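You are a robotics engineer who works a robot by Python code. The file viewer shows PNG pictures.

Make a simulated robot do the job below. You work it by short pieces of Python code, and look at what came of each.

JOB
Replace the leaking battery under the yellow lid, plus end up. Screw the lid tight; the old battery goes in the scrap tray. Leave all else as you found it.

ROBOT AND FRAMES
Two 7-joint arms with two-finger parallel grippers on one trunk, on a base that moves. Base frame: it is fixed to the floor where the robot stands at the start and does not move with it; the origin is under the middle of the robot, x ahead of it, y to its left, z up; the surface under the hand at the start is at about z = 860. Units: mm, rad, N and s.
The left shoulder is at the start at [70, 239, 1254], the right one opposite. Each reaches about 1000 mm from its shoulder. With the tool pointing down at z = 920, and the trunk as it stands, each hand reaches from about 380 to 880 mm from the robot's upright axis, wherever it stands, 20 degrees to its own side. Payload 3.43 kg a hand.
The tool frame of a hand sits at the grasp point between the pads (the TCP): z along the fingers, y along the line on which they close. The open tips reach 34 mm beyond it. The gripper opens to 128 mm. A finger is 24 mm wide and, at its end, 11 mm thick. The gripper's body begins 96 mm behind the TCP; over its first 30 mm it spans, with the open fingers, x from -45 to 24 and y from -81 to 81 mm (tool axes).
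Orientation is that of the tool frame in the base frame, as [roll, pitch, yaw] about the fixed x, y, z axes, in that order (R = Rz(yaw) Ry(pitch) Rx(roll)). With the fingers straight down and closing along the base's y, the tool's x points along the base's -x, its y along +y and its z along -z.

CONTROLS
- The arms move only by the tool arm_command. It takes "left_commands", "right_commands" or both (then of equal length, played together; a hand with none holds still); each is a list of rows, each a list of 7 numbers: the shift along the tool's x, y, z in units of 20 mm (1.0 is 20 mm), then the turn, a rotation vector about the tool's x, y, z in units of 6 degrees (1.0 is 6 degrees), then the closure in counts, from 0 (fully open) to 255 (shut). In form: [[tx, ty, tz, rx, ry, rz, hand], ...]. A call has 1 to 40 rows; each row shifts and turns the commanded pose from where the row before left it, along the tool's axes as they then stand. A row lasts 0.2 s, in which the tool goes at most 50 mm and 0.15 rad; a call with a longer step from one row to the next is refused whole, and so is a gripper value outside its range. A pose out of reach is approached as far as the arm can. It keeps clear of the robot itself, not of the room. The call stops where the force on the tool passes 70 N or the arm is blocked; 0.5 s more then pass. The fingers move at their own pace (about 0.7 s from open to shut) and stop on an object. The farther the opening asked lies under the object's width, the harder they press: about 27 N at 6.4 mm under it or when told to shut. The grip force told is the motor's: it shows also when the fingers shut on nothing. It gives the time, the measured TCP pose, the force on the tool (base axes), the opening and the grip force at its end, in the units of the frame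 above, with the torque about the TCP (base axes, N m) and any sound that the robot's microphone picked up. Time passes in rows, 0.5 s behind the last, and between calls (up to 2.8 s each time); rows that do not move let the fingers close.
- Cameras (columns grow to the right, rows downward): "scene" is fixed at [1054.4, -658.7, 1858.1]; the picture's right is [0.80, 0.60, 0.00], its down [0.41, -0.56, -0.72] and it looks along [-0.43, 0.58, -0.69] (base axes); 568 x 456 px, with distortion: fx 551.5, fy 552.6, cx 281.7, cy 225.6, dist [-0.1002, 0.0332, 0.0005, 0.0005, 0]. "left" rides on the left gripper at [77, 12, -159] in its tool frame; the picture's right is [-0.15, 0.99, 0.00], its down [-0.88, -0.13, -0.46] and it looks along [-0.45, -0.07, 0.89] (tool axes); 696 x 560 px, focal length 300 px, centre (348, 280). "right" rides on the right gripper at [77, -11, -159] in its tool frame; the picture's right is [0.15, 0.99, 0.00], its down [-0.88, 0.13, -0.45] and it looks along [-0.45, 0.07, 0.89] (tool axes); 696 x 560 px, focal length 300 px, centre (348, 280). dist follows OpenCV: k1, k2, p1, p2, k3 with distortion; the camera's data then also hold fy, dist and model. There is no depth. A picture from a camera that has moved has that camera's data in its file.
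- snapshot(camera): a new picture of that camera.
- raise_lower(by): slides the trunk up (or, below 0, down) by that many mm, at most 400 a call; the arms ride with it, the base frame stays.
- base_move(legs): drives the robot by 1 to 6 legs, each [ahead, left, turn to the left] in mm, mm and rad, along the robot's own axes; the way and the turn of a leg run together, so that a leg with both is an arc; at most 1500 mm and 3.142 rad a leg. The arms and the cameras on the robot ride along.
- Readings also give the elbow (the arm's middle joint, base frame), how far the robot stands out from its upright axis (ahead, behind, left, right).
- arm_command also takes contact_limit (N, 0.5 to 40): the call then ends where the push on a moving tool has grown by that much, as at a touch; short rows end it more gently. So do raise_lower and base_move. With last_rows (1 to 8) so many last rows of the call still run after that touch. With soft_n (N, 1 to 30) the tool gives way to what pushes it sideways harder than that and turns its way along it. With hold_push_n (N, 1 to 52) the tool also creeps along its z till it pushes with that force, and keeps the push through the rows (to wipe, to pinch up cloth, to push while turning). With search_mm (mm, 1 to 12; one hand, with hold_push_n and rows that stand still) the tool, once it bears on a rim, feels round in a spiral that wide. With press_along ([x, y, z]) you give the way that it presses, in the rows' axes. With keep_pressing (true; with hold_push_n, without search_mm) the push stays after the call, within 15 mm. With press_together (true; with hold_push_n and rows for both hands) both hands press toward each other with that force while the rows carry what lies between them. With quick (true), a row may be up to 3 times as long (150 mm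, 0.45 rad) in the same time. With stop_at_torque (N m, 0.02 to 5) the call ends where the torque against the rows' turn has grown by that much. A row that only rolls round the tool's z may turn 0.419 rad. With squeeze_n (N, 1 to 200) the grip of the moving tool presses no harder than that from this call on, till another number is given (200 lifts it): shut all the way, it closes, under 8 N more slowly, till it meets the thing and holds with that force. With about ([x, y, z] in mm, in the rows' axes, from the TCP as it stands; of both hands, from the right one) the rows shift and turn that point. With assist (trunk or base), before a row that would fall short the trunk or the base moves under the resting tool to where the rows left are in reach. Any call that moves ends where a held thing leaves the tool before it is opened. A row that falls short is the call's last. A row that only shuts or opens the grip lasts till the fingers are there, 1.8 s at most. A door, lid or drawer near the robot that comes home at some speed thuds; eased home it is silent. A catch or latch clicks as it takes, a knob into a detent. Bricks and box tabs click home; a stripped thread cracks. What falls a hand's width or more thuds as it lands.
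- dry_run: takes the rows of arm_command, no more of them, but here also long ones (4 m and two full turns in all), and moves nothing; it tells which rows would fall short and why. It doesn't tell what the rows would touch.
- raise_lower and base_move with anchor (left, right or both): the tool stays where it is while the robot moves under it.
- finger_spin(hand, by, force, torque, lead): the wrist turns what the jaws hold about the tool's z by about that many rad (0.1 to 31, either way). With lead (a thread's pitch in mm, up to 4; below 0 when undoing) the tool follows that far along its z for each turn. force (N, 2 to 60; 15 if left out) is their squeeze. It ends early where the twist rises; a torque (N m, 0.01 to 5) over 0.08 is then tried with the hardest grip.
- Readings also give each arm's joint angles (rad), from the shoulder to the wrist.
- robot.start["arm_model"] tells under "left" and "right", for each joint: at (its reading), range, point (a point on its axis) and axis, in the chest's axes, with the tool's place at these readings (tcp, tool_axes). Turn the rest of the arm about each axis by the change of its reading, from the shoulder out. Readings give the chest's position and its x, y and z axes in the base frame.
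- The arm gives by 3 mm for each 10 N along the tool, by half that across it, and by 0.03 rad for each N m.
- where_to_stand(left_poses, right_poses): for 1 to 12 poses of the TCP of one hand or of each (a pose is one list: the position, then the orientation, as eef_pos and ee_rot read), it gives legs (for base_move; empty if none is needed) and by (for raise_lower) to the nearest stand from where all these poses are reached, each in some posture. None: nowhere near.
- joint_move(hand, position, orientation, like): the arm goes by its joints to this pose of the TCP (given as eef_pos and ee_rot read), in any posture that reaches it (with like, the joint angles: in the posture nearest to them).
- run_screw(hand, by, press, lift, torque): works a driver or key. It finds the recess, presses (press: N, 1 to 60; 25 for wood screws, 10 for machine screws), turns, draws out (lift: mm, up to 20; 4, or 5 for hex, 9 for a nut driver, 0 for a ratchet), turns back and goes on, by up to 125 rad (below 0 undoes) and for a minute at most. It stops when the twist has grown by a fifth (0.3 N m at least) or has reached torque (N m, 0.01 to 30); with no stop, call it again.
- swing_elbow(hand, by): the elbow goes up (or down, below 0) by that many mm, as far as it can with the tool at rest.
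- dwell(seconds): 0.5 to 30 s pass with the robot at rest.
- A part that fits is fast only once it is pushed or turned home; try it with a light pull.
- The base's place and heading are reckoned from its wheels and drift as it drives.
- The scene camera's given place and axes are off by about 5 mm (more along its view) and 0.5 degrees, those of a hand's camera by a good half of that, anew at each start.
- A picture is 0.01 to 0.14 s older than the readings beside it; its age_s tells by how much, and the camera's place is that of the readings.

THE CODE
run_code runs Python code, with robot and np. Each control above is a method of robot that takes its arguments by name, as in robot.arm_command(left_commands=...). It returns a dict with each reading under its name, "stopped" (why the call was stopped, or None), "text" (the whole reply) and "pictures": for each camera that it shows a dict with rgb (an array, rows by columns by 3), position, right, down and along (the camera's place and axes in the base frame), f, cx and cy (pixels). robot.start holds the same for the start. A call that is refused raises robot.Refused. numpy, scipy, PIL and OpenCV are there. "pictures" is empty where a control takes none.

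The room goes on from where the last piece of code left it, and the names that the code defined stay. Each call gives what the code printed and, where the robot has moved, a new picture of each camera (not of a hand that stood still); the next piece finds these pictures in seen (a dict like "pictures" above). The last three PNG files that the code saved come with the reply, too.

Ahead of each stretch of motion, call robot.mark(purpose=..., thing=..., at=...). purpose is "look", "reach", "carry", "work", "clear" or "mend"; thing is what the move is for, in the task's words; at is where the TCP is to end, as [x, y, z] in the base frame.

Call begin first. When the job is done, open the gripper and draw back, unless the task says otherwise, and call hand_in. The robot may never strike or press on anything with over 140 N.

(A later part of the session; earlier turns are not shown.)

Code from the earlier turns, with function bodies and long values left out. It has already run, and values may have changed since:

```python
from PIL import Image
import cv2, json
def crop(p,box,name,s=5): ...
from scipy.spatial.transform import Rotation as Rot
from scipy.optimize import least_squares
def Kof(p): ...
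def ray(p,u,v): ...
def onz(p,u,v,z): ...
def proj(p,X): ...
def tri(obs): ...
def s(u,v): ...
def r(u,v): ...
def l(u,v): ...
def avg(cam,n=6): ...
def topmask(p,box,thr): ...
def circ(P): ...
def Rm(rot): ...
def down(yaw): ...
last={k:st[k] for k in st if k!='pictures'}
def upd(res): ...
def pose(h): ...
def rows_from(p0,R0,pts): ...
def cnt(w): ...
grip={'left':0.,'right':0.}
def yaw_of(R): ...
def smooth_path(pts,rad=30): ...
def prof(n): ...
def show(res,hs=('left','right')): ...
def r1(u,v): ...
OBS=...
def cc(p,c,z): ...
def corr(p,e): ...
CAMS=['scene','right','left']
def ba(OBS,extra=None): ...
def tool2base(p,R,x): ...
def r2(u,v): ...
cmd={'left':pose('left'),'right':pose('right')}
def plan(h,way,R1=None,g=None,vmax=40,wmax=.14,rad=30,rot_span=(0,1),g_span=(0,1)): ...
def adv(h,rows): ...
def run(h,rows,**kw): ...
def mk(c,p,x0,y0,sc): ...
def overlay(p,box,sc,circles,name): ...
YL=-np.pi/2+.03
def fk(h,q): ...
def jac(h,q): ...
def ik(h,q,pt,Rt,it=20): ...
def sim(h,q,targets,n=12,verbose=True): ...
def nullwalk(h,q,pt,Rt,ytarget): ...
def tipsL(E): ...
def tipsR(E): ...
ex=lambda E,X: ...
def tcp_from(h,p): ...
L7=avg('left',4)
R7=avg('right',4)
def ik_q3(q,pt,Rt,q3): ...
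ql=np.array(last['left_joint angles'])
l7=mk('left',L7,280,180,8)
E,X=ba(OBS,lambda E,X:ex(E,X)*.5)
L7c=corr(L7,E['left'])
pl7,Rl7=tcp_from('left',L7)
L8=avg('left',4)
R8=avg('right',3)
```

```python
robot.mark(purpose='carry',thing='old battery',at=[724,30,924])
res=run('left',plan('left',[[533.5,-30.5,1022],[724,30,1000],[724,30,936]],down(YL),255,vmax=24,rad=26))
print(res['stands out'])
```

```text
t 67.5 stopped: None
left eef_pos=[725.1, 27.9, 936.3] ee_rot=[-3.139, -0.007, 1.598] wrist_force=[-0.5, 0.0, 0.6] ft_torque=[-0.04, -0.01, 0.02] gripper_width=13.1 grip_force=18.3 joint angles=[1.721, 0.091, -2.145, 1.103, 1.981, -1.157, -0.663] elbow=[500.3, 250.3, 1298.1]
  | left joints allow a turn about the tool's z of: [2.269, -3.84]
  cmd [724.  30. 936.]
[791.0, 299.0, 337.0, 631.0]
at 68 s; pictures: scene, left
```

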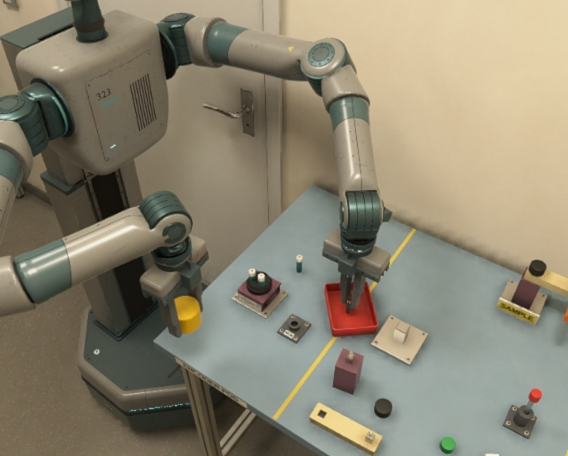

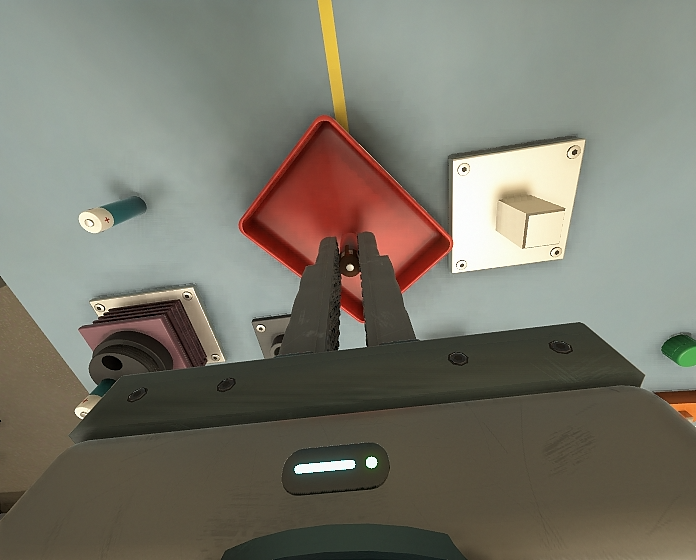

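```python
L9=avg('left',4); R9=avg('right',4)
res=run('left',[[0,0,.15,0,0,0,255]]*7,contact_limit=3)
if res['stopped']:
    robot.mark(purpose='clear',thing='old battery',at=[724,30,985])
    p,R=cmd['left']
    rows=[[0,0,0,0,0,0,cnt(32)]]; grip['left']=cnt(32)
    rows+=plan('left',[[p[0],p[1],975]],down(YL),cnt(32),vmax=20)
    res=run('left',rows); print(res['stands out'])
ql=np.array(last['left_joint angles'])
for back,right in ((160,0),(200,0),(220,0),(160,60),(200,60),(160,120),(200,120),(230,60)):
    print((back,right),[(q3,round(ik_q3(ql,np.array([561+back,73+right,960.]),down(YL),q3)[1][1])-right) for q3 in (-2.3,-2.1,-1.9,-1.6)], ik_q3(ql,np.array([533+back,-31+right,960.]),down(YL),-2.0)[0][3].round(2))
crop(L9,(60,180,240,430),'a.png',5)
crop(R9,(480,210,660,350),'b.png',7)
```

```text
t 69.1 stopped: stopped in row 6 (left hand): the force on the tool changed by as much as was asked; the commanded pose now lies on the row's line, as far along as the tool got
left eef_pos=[725.0, 30.6, 926.6] ee_rot=[-3.139, -0.005, 1.598] wrist_force=[-0.2, 0.5, 1.2] ft_torque=[-0.01, 0.01, 0.01] gripper_width=13.1 grip_force=18.3 joint angles=[1.703, 0.094, -2.143, 1.1, 1.967, -1.15, -0.661] elbow=[496.2, 250.9, 1294.4]
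  | left joints allow a turn about the tool's z of: [2.269, -3.84]
  | stopped in row 6 (left hand): the force on the tool changed by as much as was asked; the commanded pose now lies on the row's line, as far along as the tool got
  cmd [725.   30.6 926.6]
t 70.8 stopped: None
left eef_pos=[724.6, 29.6, 974.1] ee_rot=[3.139, 0.002, 1.6] wrist_force=[0.2, 0.3, -0.3] ft_torque=[0.01, -0.03, 0.0] gripper_width=32.2 grip_force=0.1 joint angles=[1.763, 0.117, -2.098, 1.133, 1.976, -1.208, -0.651] elbow=[495.8, 259.8, 1320.3]
  | left joints allow a turn about the tool's z of: [2.269, -3.84]
  cmd [725.   30.6 975. ]
[790.0, 299.0, 347.0, 631.0]
(160, 0) [(-2.3, 273), (-2.1, 296), (-1.9, 311), (-1.6, 321)] 1.14
(200, 0) [(-2.3, 246), (-2.1, 264), (-1.9, 276), (-1.6, 284)] 0.91
(220, 0) [(-2.3, 228), (-2.1, 242), (-1.9, 252), (-1.6, 259)] 0.76
(160, 60) [(-2.3, 262), (-2.1, 285), (-1.9, 300), (-1.6, 309)] 1.26
(200, 60) [(-2.3, 234), (-2.1, 253), (-1.9, 265), (-1.6, 273)] 1.05
(160, 120) [(-2.3, 248), (-2.1, 269), (-1.9, 283), (-1.6, 291)] 1.34
(200, 120) [(-2.3, 218), (-2.1, 236), (-1.9, 248), (-1.6, 256)] 1.14
(230, 60) [(-2.3, 206), (-2.1, 221), (-1.9, 230), (-1.6, 236)] 0.85
at 71 s; pictures: scene, left, a.png, b.png
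```

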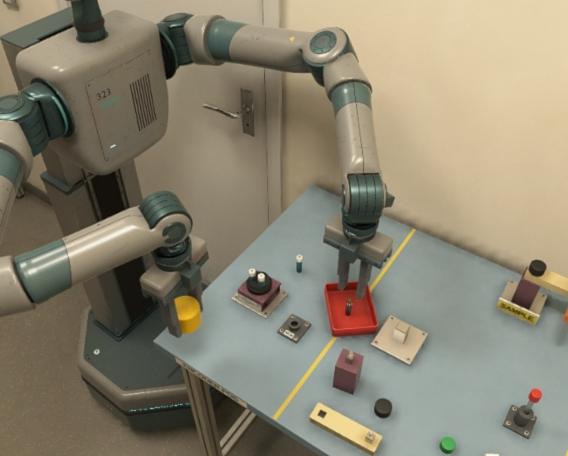

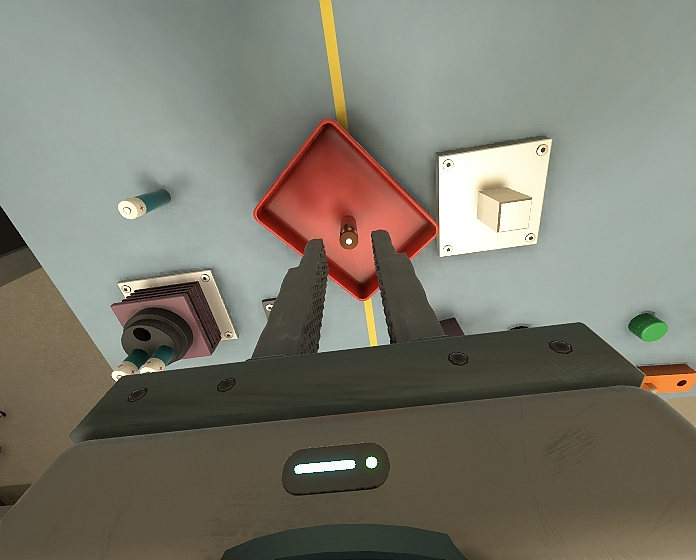

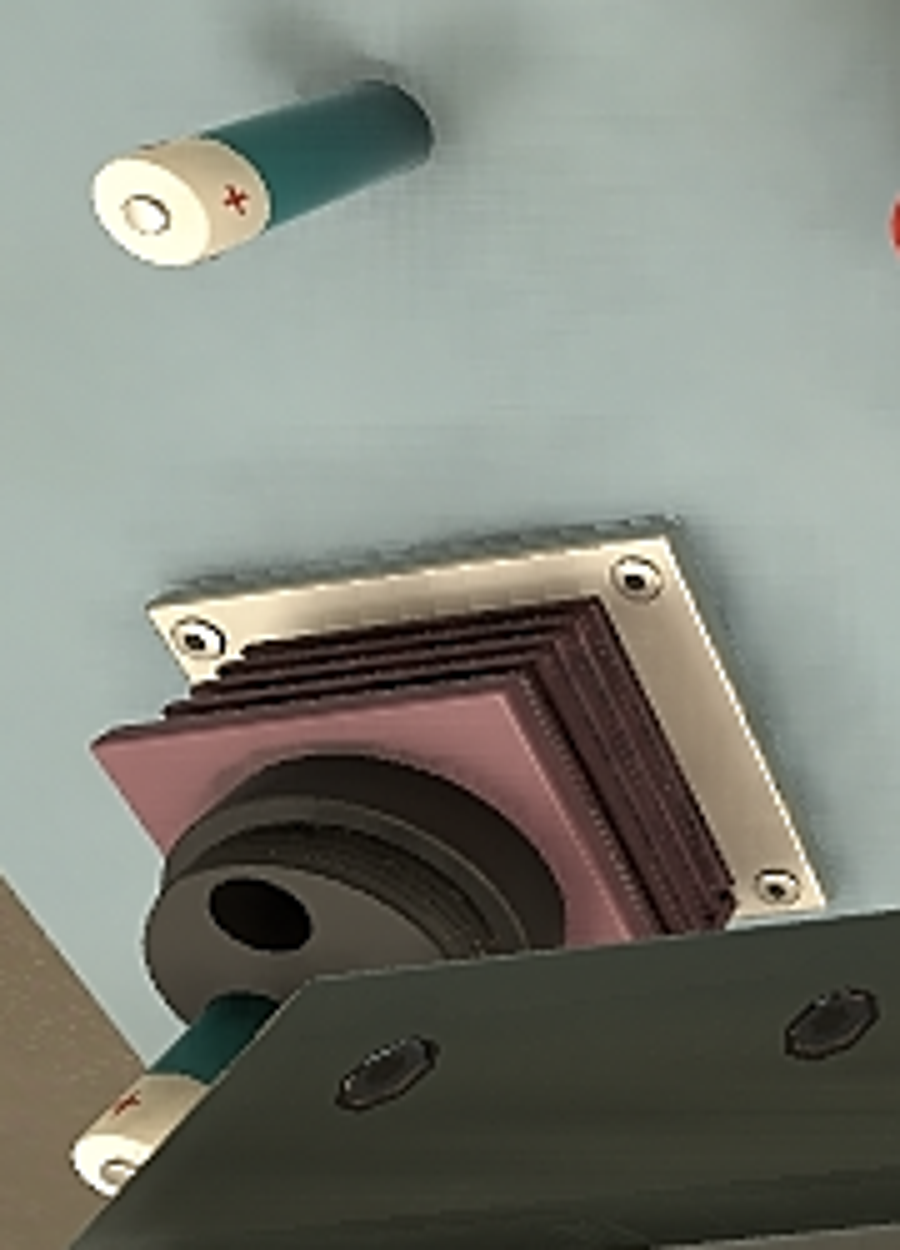

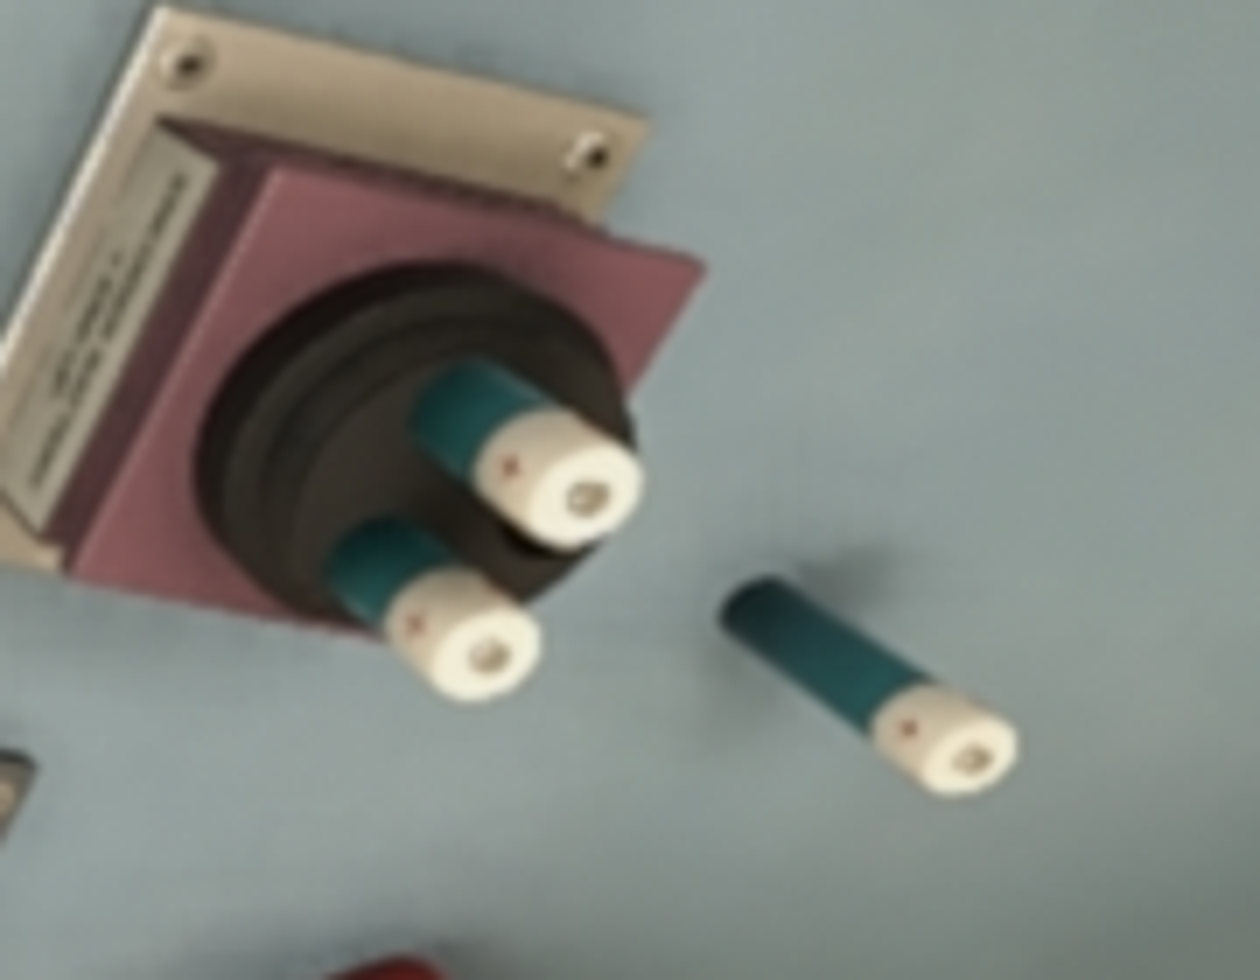

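```python
L10=avg('left',3)
print([(q3,round(ik_q3(ql,np.array([561+215,73+35,960.]),down(YL),q3)[1][1])-35) for q3 in (-2.3,-2.1,-1.9,-1.6)])
robot.mark(purpose='reach',thing='new battery',at=[560.6,73.5,922])
res=upd(robot.base_move(legs=[[-215,-35,0]],anchor='right')); show(res); print(res['robot x, y, heading'],res['stands out'])
cmd={'left':pose('left'),'right':pose('right')}
L11=avg('left',4); R11=avg('right',4)
print(tcp_from('left',L11)[0].round(1),tcp_from('right',R11)[0].round(1))
```

```text
[(-2.3, 227), (-2.1, 243), (-1.9, 254), (-1.6, 261)]
t 75.8 stopped: None
left eef_pos=[511.1, -5.3, 973.5] ee_rot=[3.141, 0.002, 1.6] wrist_force=[0.0, 0.1, -0.5] ft_torque=[0.02, 0.04, 0.0] gripper_width=32.2 grip_force=0.0 joint angles=[1.765, 0.117, -2.098, 1.136, 1.976, -1.208, -0.649] elbow=[282.3, 224.5, 1318.4]
right eef_pos=[528.1, -261.8, 1027.5] ee_rot=[-3.141, 0.002, -3.039] wrist_force=[1.0, -0.1, 0.2] ft_torque=[-0.03, -0.04, -0.04] gripper_width=56.5 grip_force=27.1 joint angles=[1.534, 0.508, -1.456, 1.222, -1.639, 1.648, -2.536] elbow=[246.4, -453.7, 1244.9]
[-213.9, -37.6, -0.0] [798.0, 299.0, 348.0, 499.0]
[510.9  -5.5 973. ] [ 527.5 -262.1 1026.9]
at 76 s; pictures: scene, left
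```

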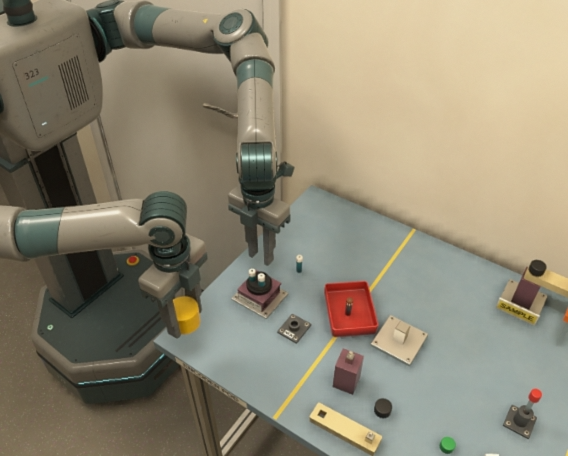

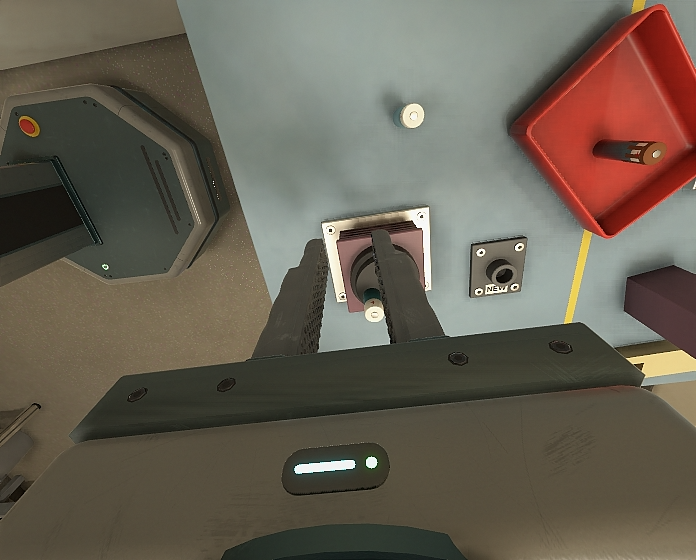

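```python
def dark(p,u,v,r=3):
    g=p['rgb'].astype(float).mean(2); sc=8
    x0,y0=int(round(u))-8,int(round(v))-8
    im=cv2.resize(g[y0:y0+17,x0:x0+17],None,fx=sc,fy=sc,interpolation=cv2.INTER_CUBIC)
    d=cv2.GaussianBlur(im,(0,0),sc*1.1)-cv2.GaussianBlur(im,(0,0),sc*2.0)
    yy,xx=np.mgrid[:im.shape[0],:im.shape[1]]; U=x0+(xx+.5)/sc-.5;V=y0+(yy+.5)/sc-.5
    d[(U-u)**2+(V-v)**2>r*r]=1e9; i=np.unravel_index(d.argmin(),d.shape); return U[i],V[i]
def tile(items,name,sc=10,r=14):
    ims=[]
    for p,u,v in items:
        x0,y0=int(round(u))-r,int(round(v))-r
        im=cv2.resize(p['rgb'][y0:y0+2*r+1,x0:x0+2*r+1],None,fx=sc,fy=sc,interpolation=cv2.INTER_CUBIC)
        cv2.drawMarker(im,(int((u-x0+.5)*sc),int((v-y0+.5)*sc)),(255,0,255),cv2.MARKER_CROSS,14,1); ims.append(im)
    while len(ims)%4: ims.append(ims[0]*0)
    Image.fromarray(np.concatenate([np.concatenate(ims[i:i+4],1) for i in range(0,len(ims),4)],0)).save(name)
l9=mk('left',L9,60,180,5); l8=mk('left',L8,280,180,8)
OBS['A']+=[l9(194,641),l8(146,252)];OBS['B']+=[l9(635,580),l8(924,133)];OBS['C']+=[l9(775,889),l8(972,742)];OBS['bat']+=[l9(146,215)]
for k,uv in (('n1',(461,237)),('n2',(502,231)),('n3',(498,275))): OBS[k].append(('left',L8,*dark(L8,*uv)))
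def ba2(OBS,extra=None):
    names=list(OBS); X0=np.array([X[n] if n in X else tri([o[1:] for o in OBS[n]])[0] for n in names])
    ids=[]; 
    for n in names:
        for c,p,u,v in OBS[n]:
            if c!='scene' and id(p) not in ids: ids.append(id(p))
    nx=18+3*len(names)
    def f(x):
        E=dict(zip(CAMS,x[:18].reshape(3,6)));Xs=x[18:nx].reshape(-1,3);D=dict(zip(ids,x[nx:].reshape(-1,6)));res=[];cache={}
        for n,Xi in zip(names,Xs):
            for c,p,u,v in OBS[n]:
                if id(p) not in cache: cache[id(p)]=corr(p,E[c]+D.get(id(p),0))
                res+=list((proj(cache[id(p)],Xi)[0]-[u,v])/.25)
        for c in CAMS:
            k=1 if c=='scene' else .55
            res+=list(E[c][:3]/(np.array([4,4,6])*k))+list(E[c][3:]/(.007*k))
        for d in D.values(): res+=list(d[:3]/.6)+list(d[3:]/.0006)
        if extra: res+=list(extra(E,None))
        return np.array(res)
    o=least_squares(f,np.r_[np.zeros(18),X0.ravel(),np.zeros(6*len(ids))],x_scale='jac')
    sd=np.sqrt(np.diag(np.linalg.inv(o.jac.T@o.jac)))
    E=dict(zip(CAMS,o.x[:18].reshape(3,6)));Xs=dict(zip(names,o.x[18:nx].reshape(-1,3)))
    print('chi2',round(2*o.cost),'dof',len(o.fun)-len(o.x))
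    for c in CAMS: print(c,E[c][:3].round(1),E[c][3:].round(4))
    for i,n in enumerate(names): print(n,Xs[n].round(1),sd[18+3*i:21+3*i].round(1))
    print(o.x[nx:].reshape(-1,6)[:,:3].round(1).tolist())
    return E,Xs
E,X=ba2(OBS,lambda E,X:ex(E,X)*np.array([.4,1,.4,1]))
print(tipsL(E).mean(0),tipsR(E).mean(0))
def locate(h,p,obs):
    # translation that has to be added to the reported pose so that the landmarks fit
    pc=corr(p,E[h])
    def f(t):
        q=dict(pc);q['position']=pc['position']+t
        return np.r_[np.concatenate([proj(q,X[k])[0]-uv for k,uv in obs.items()])/.25,t[2]/.7]
    o=least_squares(f,np.zeros(3)); q=dict(pc);q['position']=pc['position']+o.x
    print('shift',o.x.round(2),'res px',(o.fun[:-1]*.25).round(1)); return q,o.x
o11={k:dark(L11,*uv) for k,uv in dict(A=(330.5,230),B=(421,215),D=(341,296),n1=(480,253),n2=(519,247),n3=(513,287)).items()}
L11c,tL=locate('left',L11,o11)
oR={k:dark(R11,*proj(corr(R11,E['right']),X[k])[0],4) for k in ('A','C','D','n1')}
R11c,tR=locate('right',R11,oR)
tile([(L11,*uv) for uv in o11.values()]+[(R11,*uv) for uv in oR.values()]+[(L11,*proj(L11c,X['bat'])[0]),(R11,*proj(R11c,X['bat'])[0])],'a.png')
o8={k:[o[2:] for o in OBS[k] if o[1] is L8][0] for k in ('A','B','C','n1','n2','n3')}
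L8c,t8=locate('left',L8,o8); p8,R8t=tcp_from('left',L8)
print('ref TCP (map)',p8+t8,'old top',onz(L8c,*l8(560,700)[2:],X['old'][2]))
```

```text
chi2 78 dof 122
scene [-1.1  0.1 -0.6] [-0.0023 -0.0015  0.008 ]
right [ 0.6 -0.2 -3.4] [-0.0018  0.0078  0.003 ]
left [-2.   0.5  1.2] [-0.0048  0.0051  0.001 ]
A [491.1 -14.5 865. ] [0.3 0.3 1.4]
B [574.6 -11.8 864.7] [0.3 0.3 1.4]
C [576.9 -83.4 864.9] [0.3 0.3 1.4]
D [493.3 -86.  865.2] [0.3 0.3 1.4]
bat [560.9  69.2 907.2] [0.3 0.4 1.4]
n1 [630.8 -53.7 865.2] [0.3 0.3 1.5]
n2 [667.1 -52.9 864.7] [0.5 0.4 1.6]
n3 [668.6 -96.9 864.4] [0.4 0.4 1.5]
lid [534.  -49.2 953.1] [0.3 0.3 1.4]
old [533.5 -34.6 946.9] [0.3 0.3 1.4]
g1 [521.7 -56.4 947. ] [0.3 0.3 1.4]
g2 [546.6 -55.7 946.8] [0.3 0.3 1.4]
[[0.7, -0.0, -0.3], [0.5, 0.3, -0.1], [0.0, 0.0, 0.1], [-0.0, 0.3, 0.4], [0.1, 0.3, -0.1], [0.4, 0.0, -0.3], [-0.6, -1.0, -0.1], [0.8, -0.9, -0.0], [-1.1, 0.5, -0.0], [0.1, -0.7, -0.1], [-1.1, 0.4, 0.4], [-0.1, 0.7, 0.0]]
[ 0.67148794 -0.27939392 34.00116942] [ 0.19575362  0.13343794 34.00084827]
shift [-1.8  -2.22 -0.39] res px [ 0.1 -0.1  0.1 -0.  -0.1 -0.3 -0.1  0.1  0.1  0.2 -0.2  0.2]
shift [-1.98 -4.85  4.23] res px [-0.8 -0.7  0.5 -1.5  0.4 -0.8 -0.   3.8]
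shift [-1.32 -0.38 -0.15] res px [-0.   0.1  0.1 -0.   0.1  0.1 -0.1 -0.   0.  -0.  -0.1 -0.1]
ref TCP (map) [533.02874314 -31.42228724 961.82228619] old top [532.62446971 -34.62261128 946.90724798]
at 76 s; pictures: a.png
```

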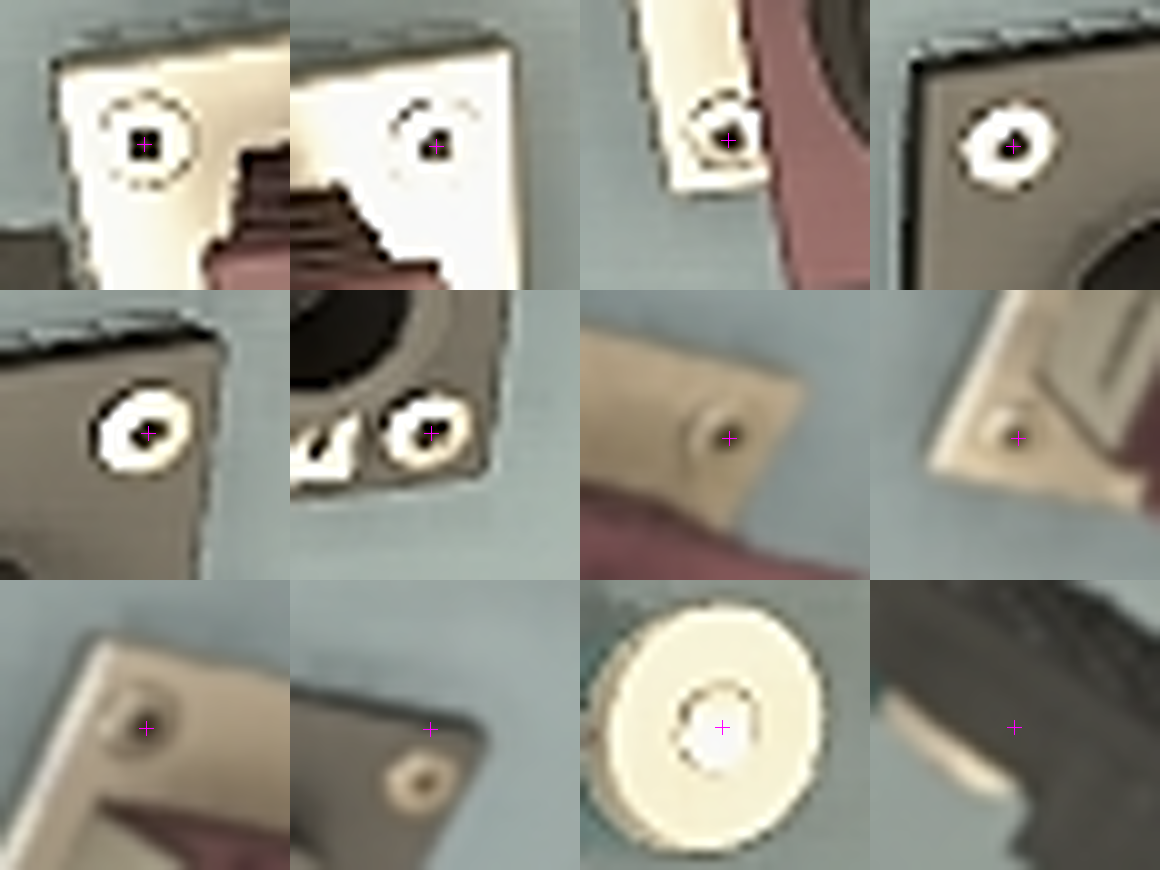

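```python
oR['n1']=dark(R11,oR['n1'][0]-.6,oR['n1'][1]+5.3,2); R11c,tR=locate('right',R11,oR)
cmd['left']=(np.array([511.1,-5.0,974.]),down(YL))
robot.mark(purpose='reach',thing='new battery',at=[562.8,74.6,922.5])
res=run('left',plan('left',[[562.8,74.6,970],[562.8,74.6,922.5]],down(YL),cnt(32),vmax=20,rad=18)); print(res['stands out'])
L12=avg('left',4); R12=avg('right',3)
print(tcp_from('left',L12)[0].round(1))
def autoloc(h,p,keys,t0,r=2.5):
    q=corr(p,E[h]);q['position']=q['position']+t0
    o={k:dark(p,*proj(q,X[k])[0],r) for k in keys}
    return (*locate(h,p,o),o)
im=np.concatenate([L7['rgb'][215:305,310:390],L12['rgb'][215:305,310:390]],1); crop(im,(0,0,160,90),'a.png',8)
crop(R12,(490,220,696,380),'b.png',6)
```

```text
shift [-2.16 -2.31 -0.45] res px [-0.1  0.2  0.  -0.   0.3 -0.1 -0.2 -0.2]
t 78.9 stopped: None
left eef_pos=[561.7, 72.8, 923.3] ee_rot=[3.139, 0.002, 1.6] wrist_force=[0.6, 0.7, 0.7] ft_torque=[0.01, 0.0, 0.02] gripper_width=32.2 grip_force=0.1 joint angles=[1.639, 0.168, -2.082, 0.911, 1.944, -1.22, -0.881] elbow=[283.9, 248.1, 1264.9]
  | left joints allow a turn about the tool's z of: [2.094, -4.014]
  cmd [562.8  74.6 922.5]
[841.0, 299.0, 370.0, 499.0]
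[562.5  72.5 922.8]
at 79 s; pictures: scene, left, a.png, b.png
```

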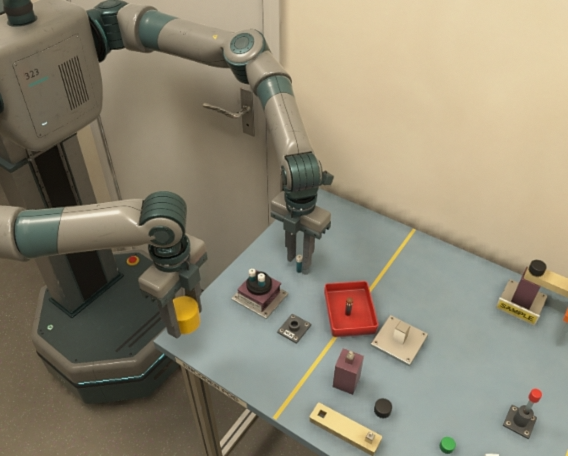

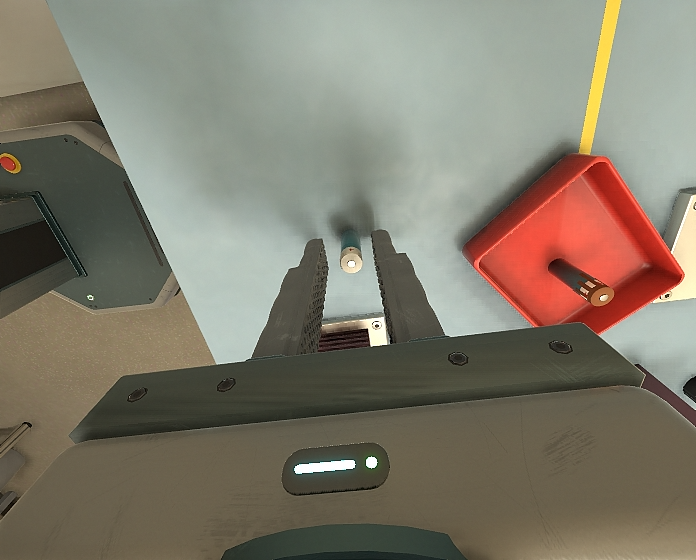

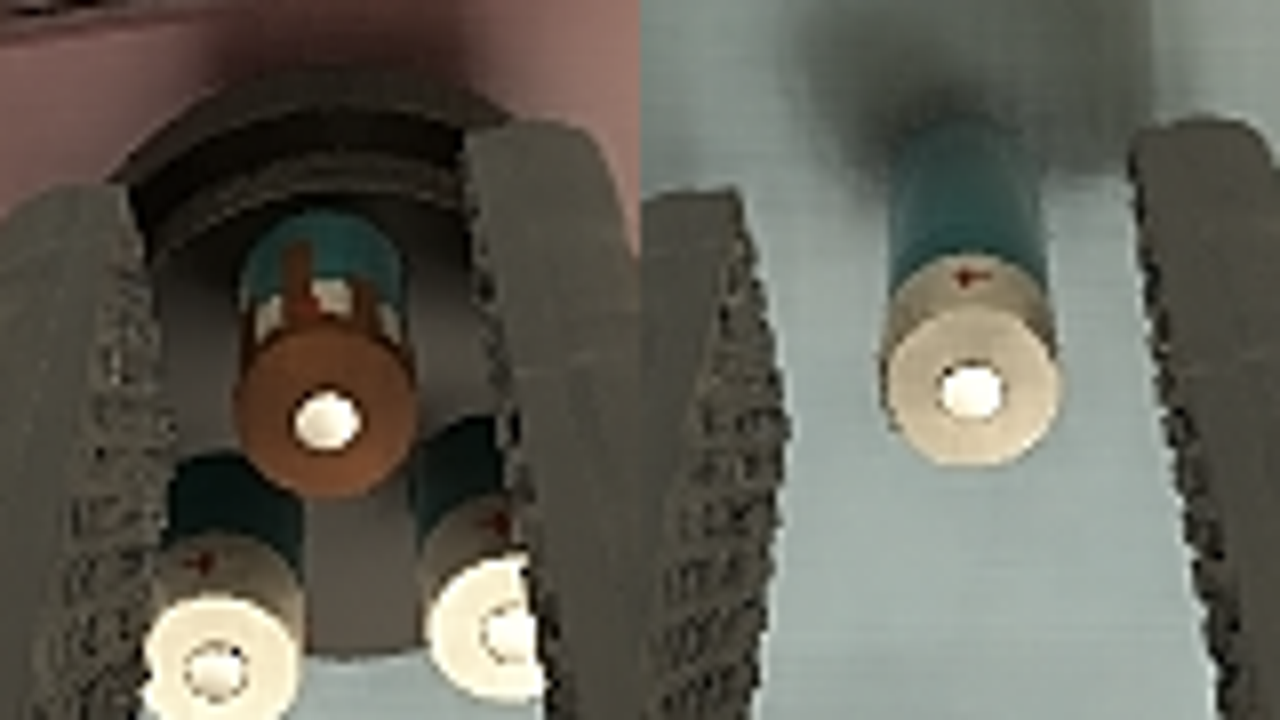

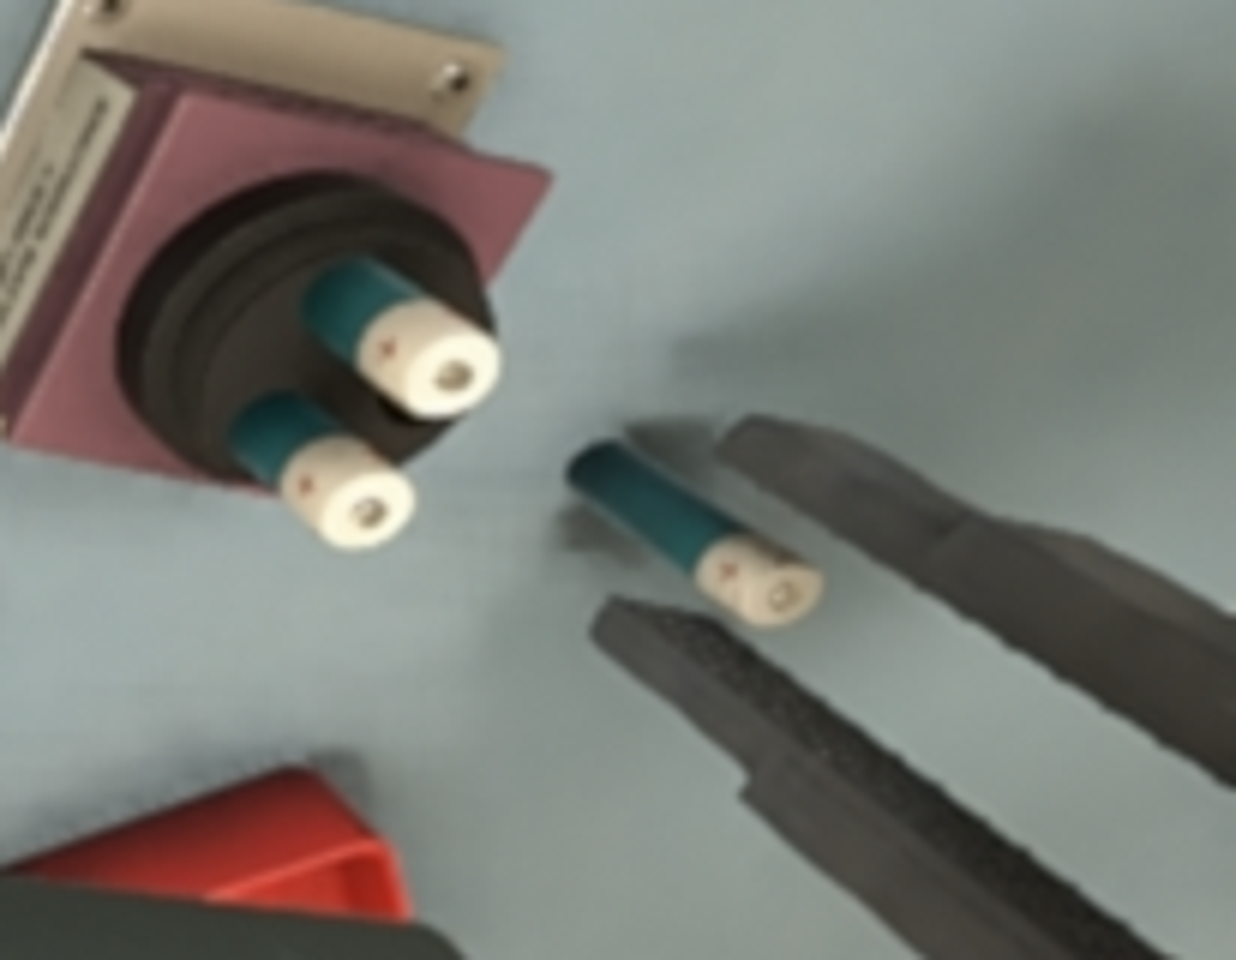

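```python
p,R=cmd['left']
res=run('left',rows_from(p,R,[(p+[.5,1.2,0],R,cnt(25)),(p+[.5,1.2,0],R,cnt(20)),(p+[.5,1.2,0],R,255)]))
L13=avg('left',4); R13=avg('right',3)
print(tcp_from('left',L13)[0].round(1))
im=np.concatenate([L8['rgb'][215:305,310:390],L13['rgb'][215:305,310:390]],1); crop((255*(im/255.)**.7).astype(np.uint8),(0,0,160,90),'a.png',8)
crop(R13,(490,220,696,380),'b.png',6)
```

```text
t 80.1 stopped: None
left eef_pos=[562.5, 74.3, 922.6] ee_rot=[-3.137, -0.001, 1.597] wrist_force=[-0.2, 0.9, 0.3] ft_torque=[-0.02, 0.0, 0.01] gripper_width=13.0 grip_force=17.2 joint angles=[1.635, 0.166, -2.08, 0.902, 1.946, -1.227, -0.888] elbow=[284.1, 245.9, 1266.6]
  | left joints allow a turn about the tool's z of: [2.094, -4.014]
  cmd [563.3  75.8 922.5]
[563.3  73.9 922.6]
at 80 s; pictures: scene, left, a.png, b.png
```

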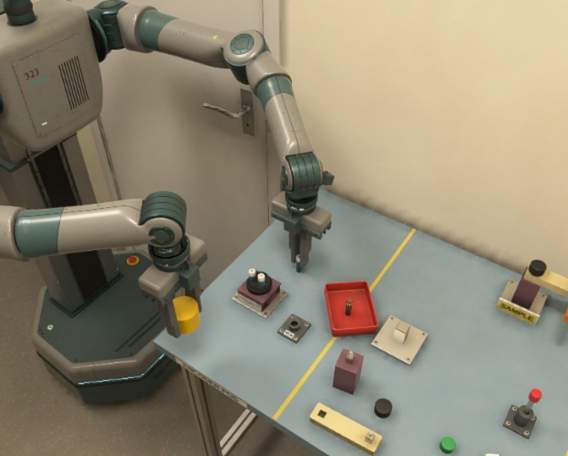

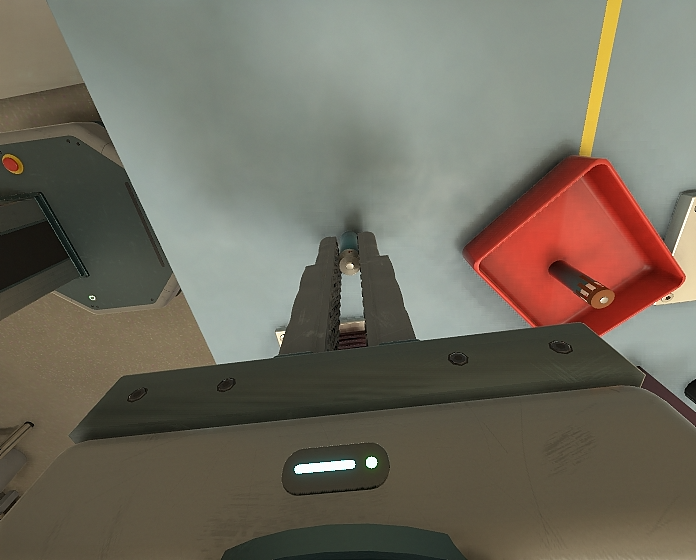

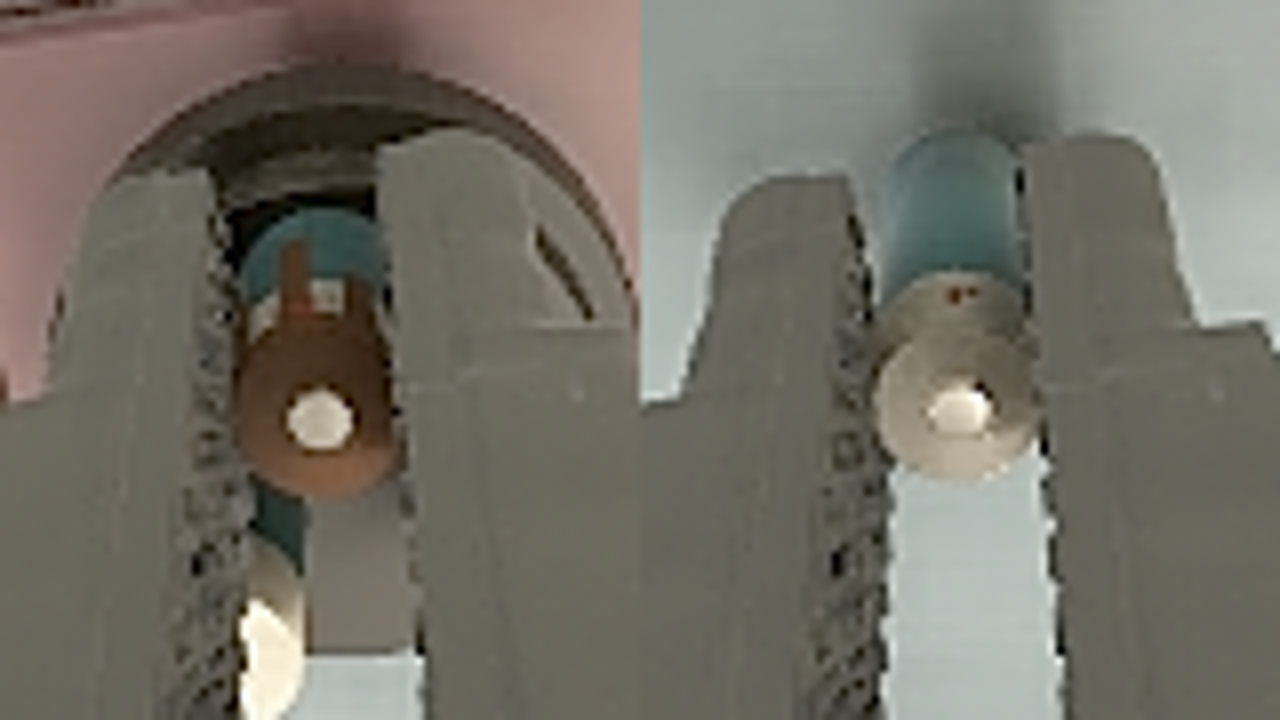

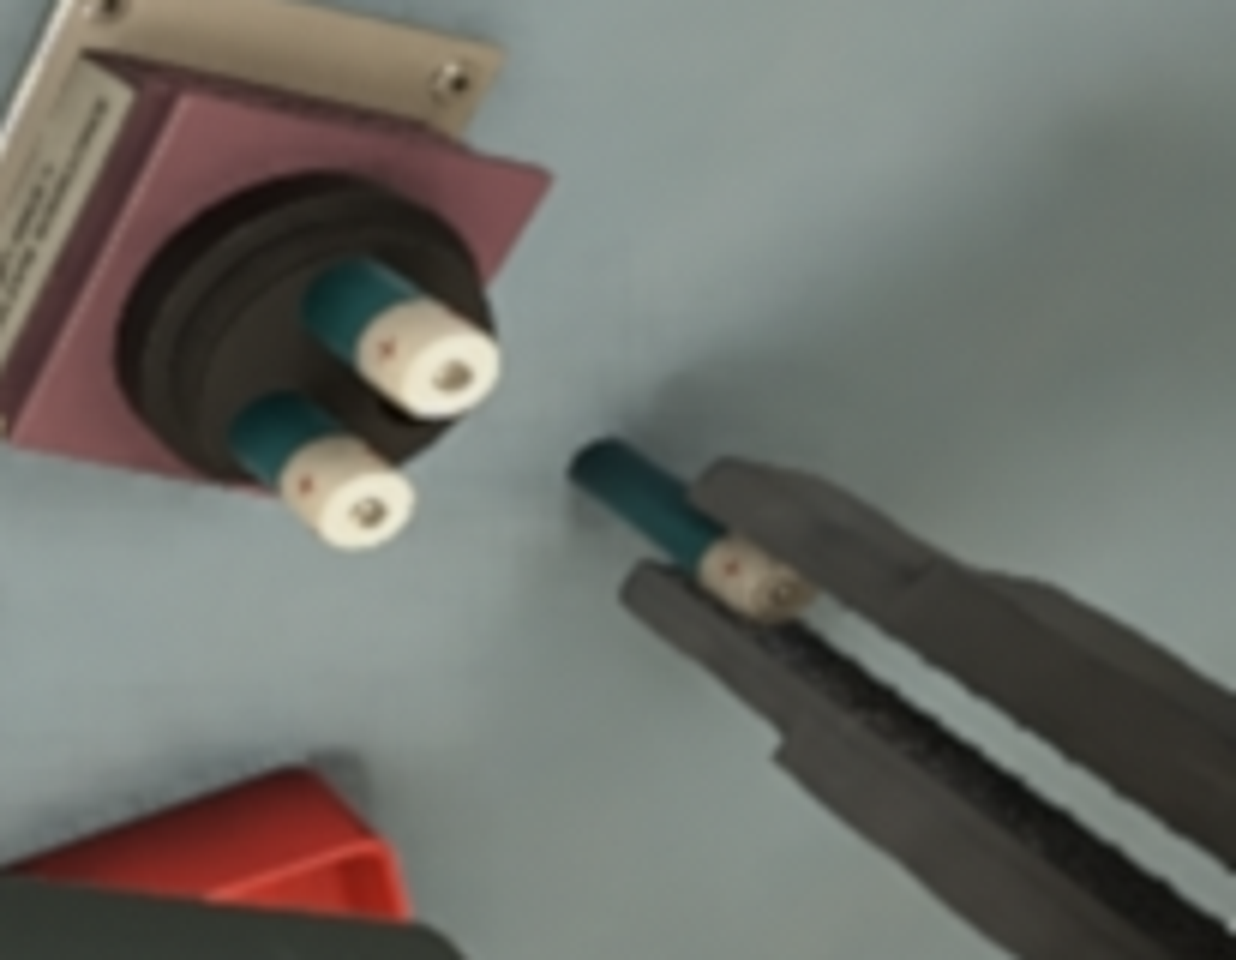

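```python
o9={k:[o[2:] for o in OBS[k] if o[1] is L9][0] for k in ('A','B','C','bat')}
L9c,t9=locate('left',L9,o9)
for z in (915,918,921,924): print(z,onz(L9c,*l9(261,914)[2:],z).round(1))
zn=min(np.arange(910,930,.2),key=lambda z:np.linalg.norm(onz(L9c,*l9(261,914)[2:],z)[:2]-X['old'][:2])); print('neck top',zn)
zh=962.2+(zn-(X['old'][2]-50.5))+5; print('hover',zh)
robot.mark(purpose='carry',thing='new battery',at=[535.2,-30,962])
res=run('left',plan('left',[[563,75.5,955],[545,20,zh+14],[535.4,-28.7,zh+12],[535.4,-28.7,zh]],down(YL),255,vmax=18,rad=20)); print(res['stands out'])
L14=avg('left',4); R14=avg('right',3)
L14c,t14,o14=autoloc('left',L14,('A','B','n1','n2','n3'),tL,2.2)
p14,R14t=tcp_from('left',L14); print('TCP reported',p14.round(1),'map',(p14+t14).round(2), Rot.from_matrix(R14t@down(YL).T).as_rotvec().round(4))
im=L14['rgb'][180:300,290:410]; crop((255*(im/255.)**.7).astype(np.uint8),(0,0,120,120),'a.png',9)
crop((255*(R14['rgb']/255.)**.7).astype(np.uint8),(500,230,660,350),'b.png',7)
```

```text
shift [ 0.31  0.76 -0.12] res px [ 0.2  0.  -0.1  0.   0.1 -0.1 -0.1  0. ]
915 [528.7 -38.1 915. ]
918 [532.1 -35.7 918. ]
921 [535.5 -33.3 921. ]
924 [538.9 -31.  924. ]
neck top 919.4000000000021
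hover 990.1927520230687
t 82.8 stopped: None
left eef_pos=[535.1, -28.2, 989.1] ee_rot=[3.141, 0.002, 1.596] wrist_force=[0.3, 0.5, 0.0] ft_torque=[0.0, 0.0, 0.0] gripper_width=13.0 grip_force=17.3 joint angles=[1.733, 0.038, -2.046, 0.956, 1.986, -1.29, -0.723] elbow=[283.0, 194.1, 1306.8]
  | left joints allow a turn about the tool's z of: [2.269, -3.84]
  cmd [535.4 -28.7 990.2]
[814.0, 299.0, 313.0, 499.0]
shift [-2.82 -1.52  0.64] res px [-0.1 -0.  -0.  -0.1  0.  -0.   0.1  0.3 -0.  -0.1]
TCP reported [534.6 -30.3 988.3] map [531.8  -31.78 988.95] [-0.0054 -0.0011 -0.0022]
at 83 s; pictures: scene, left, a.png, b.png
```

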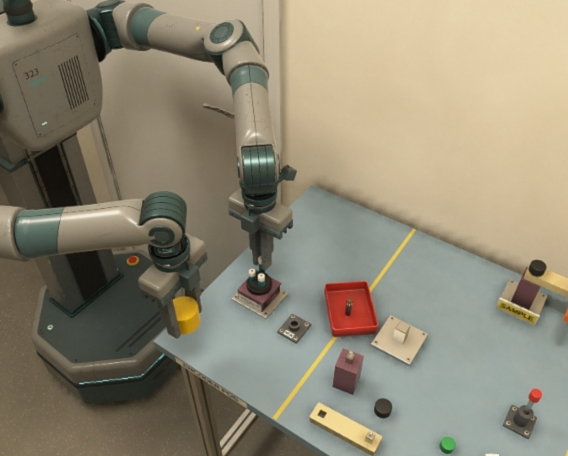

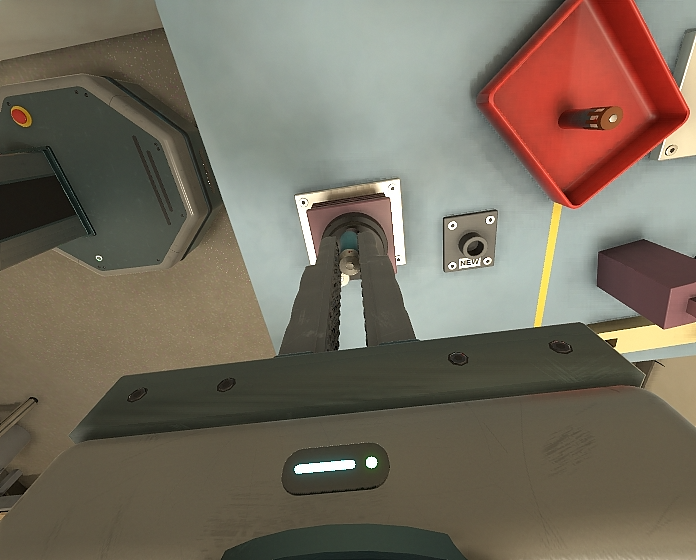

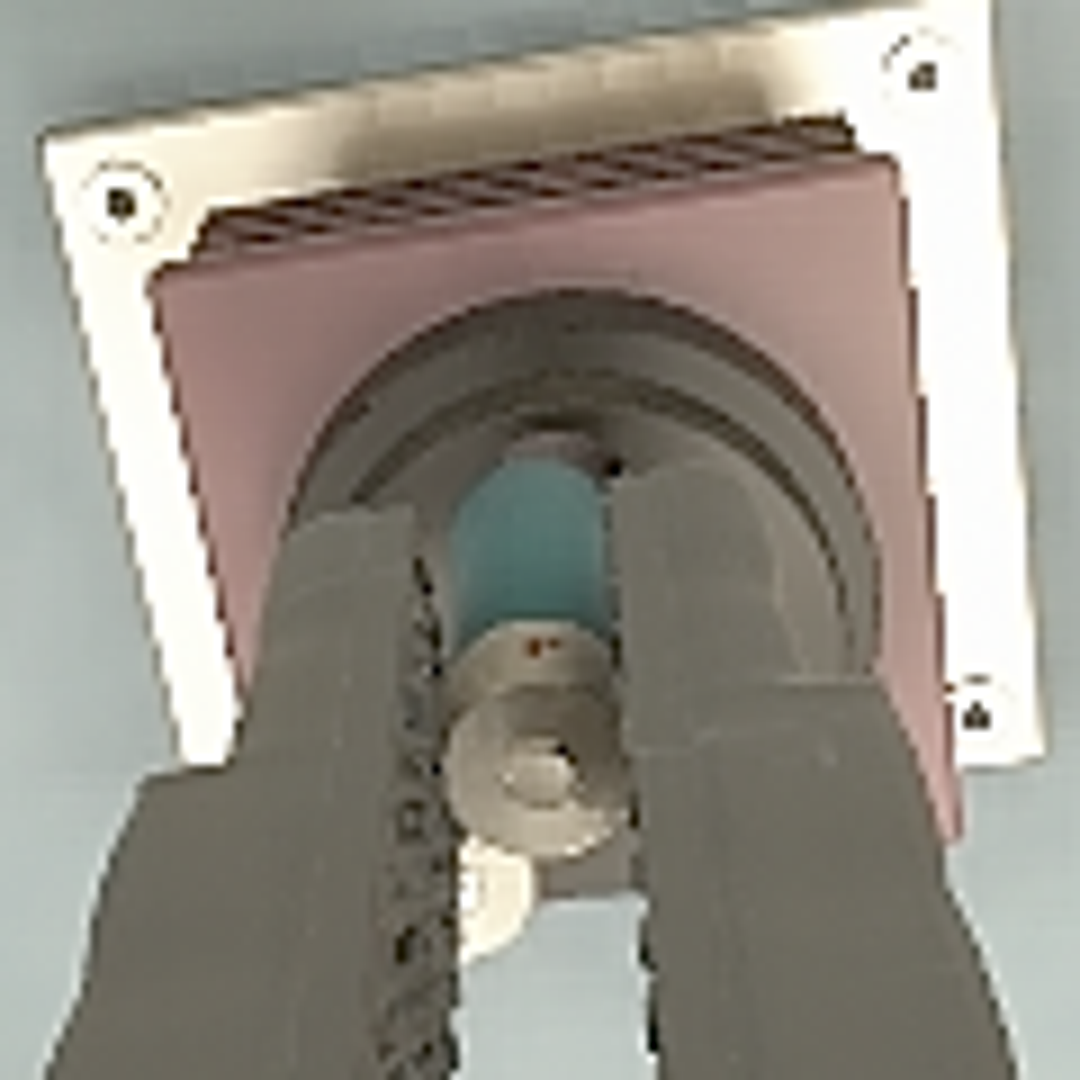

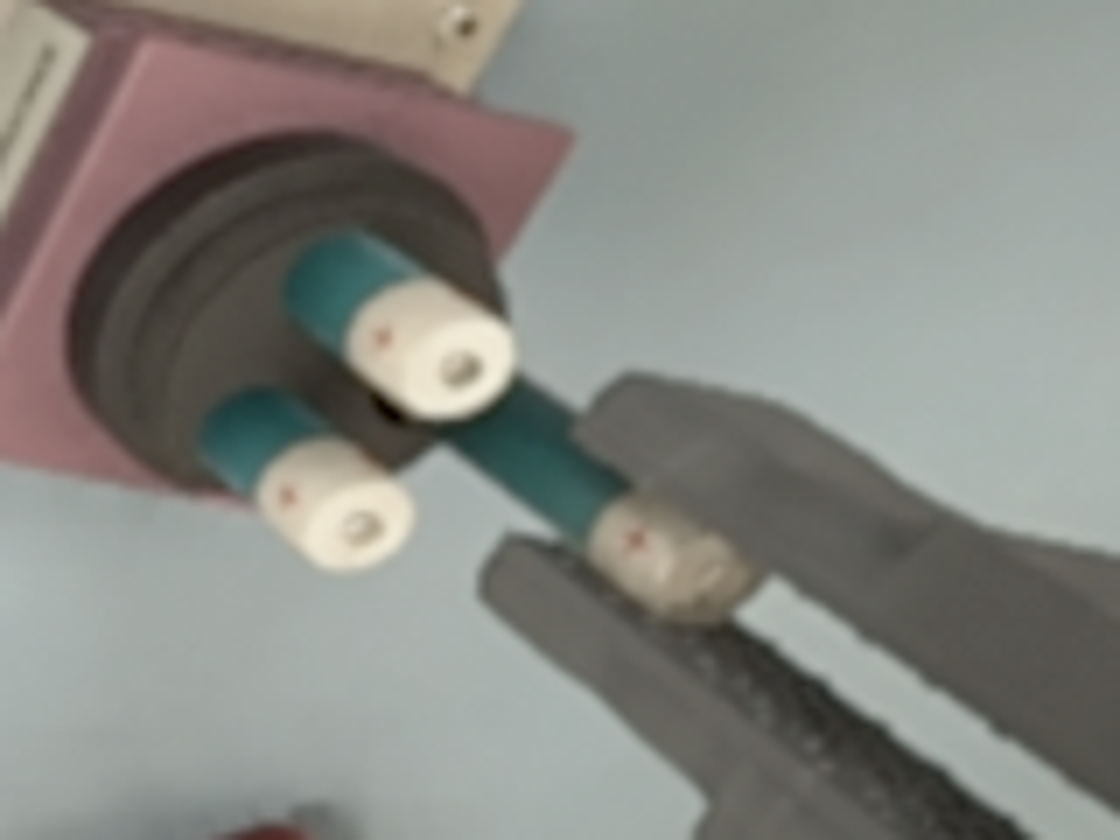

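```python
l14=mk('left',L14,290,180,9)
p13,R13t=tcp_from('left',L13)
ax=R13t.T@np.array([0,0,-1.]); ax[1]=0; axw=R14t@ax; print('axis',axw)
R14c,tR14,_=autoloc('right',R14,('A','C','D','n1'),tR,2)
print('tri top',tri([(L14c,*l14(539,776)[2:]),(R14c,500+708/7-.5,230+573/7-.5)]))
top=onz(L14c,*l14(539,776)[2:],(p14+t14)[2]-15); bot=top+axw*50.5
print(top,bot,'hole',X['old'][:2])
HOLE=np.array([533.6,-34.6])
overlay(L14c,(325,210,380,265),18,[(*HOLE,zn,7.7),(*bot,7.0),(533.9,-49,zn,23)],'a.png')
overlay(L9c,(85,335,145,395),16,[(*HOLE,zn,7.7),(533.9,-49,zn,23)],'b.png')
```

```text
axis [ 0.00105591 -0.00602823 -1.00002568]
shift [-2.12 -2.19 -0.61] res px [-0.2  0.2 -0.  -0.1  0.2  0.  -0.1 -0.1]
tri top (array([531.3, -34.9, 972.5]), [0.0, 0.0])
[531.41700832 -34.27647104 973.94838547] [531.47033184 -34.5808967  923.44708873] hole [533.53783054 -34.58726543]
at 83 s; pictures: a.png, b.png
```

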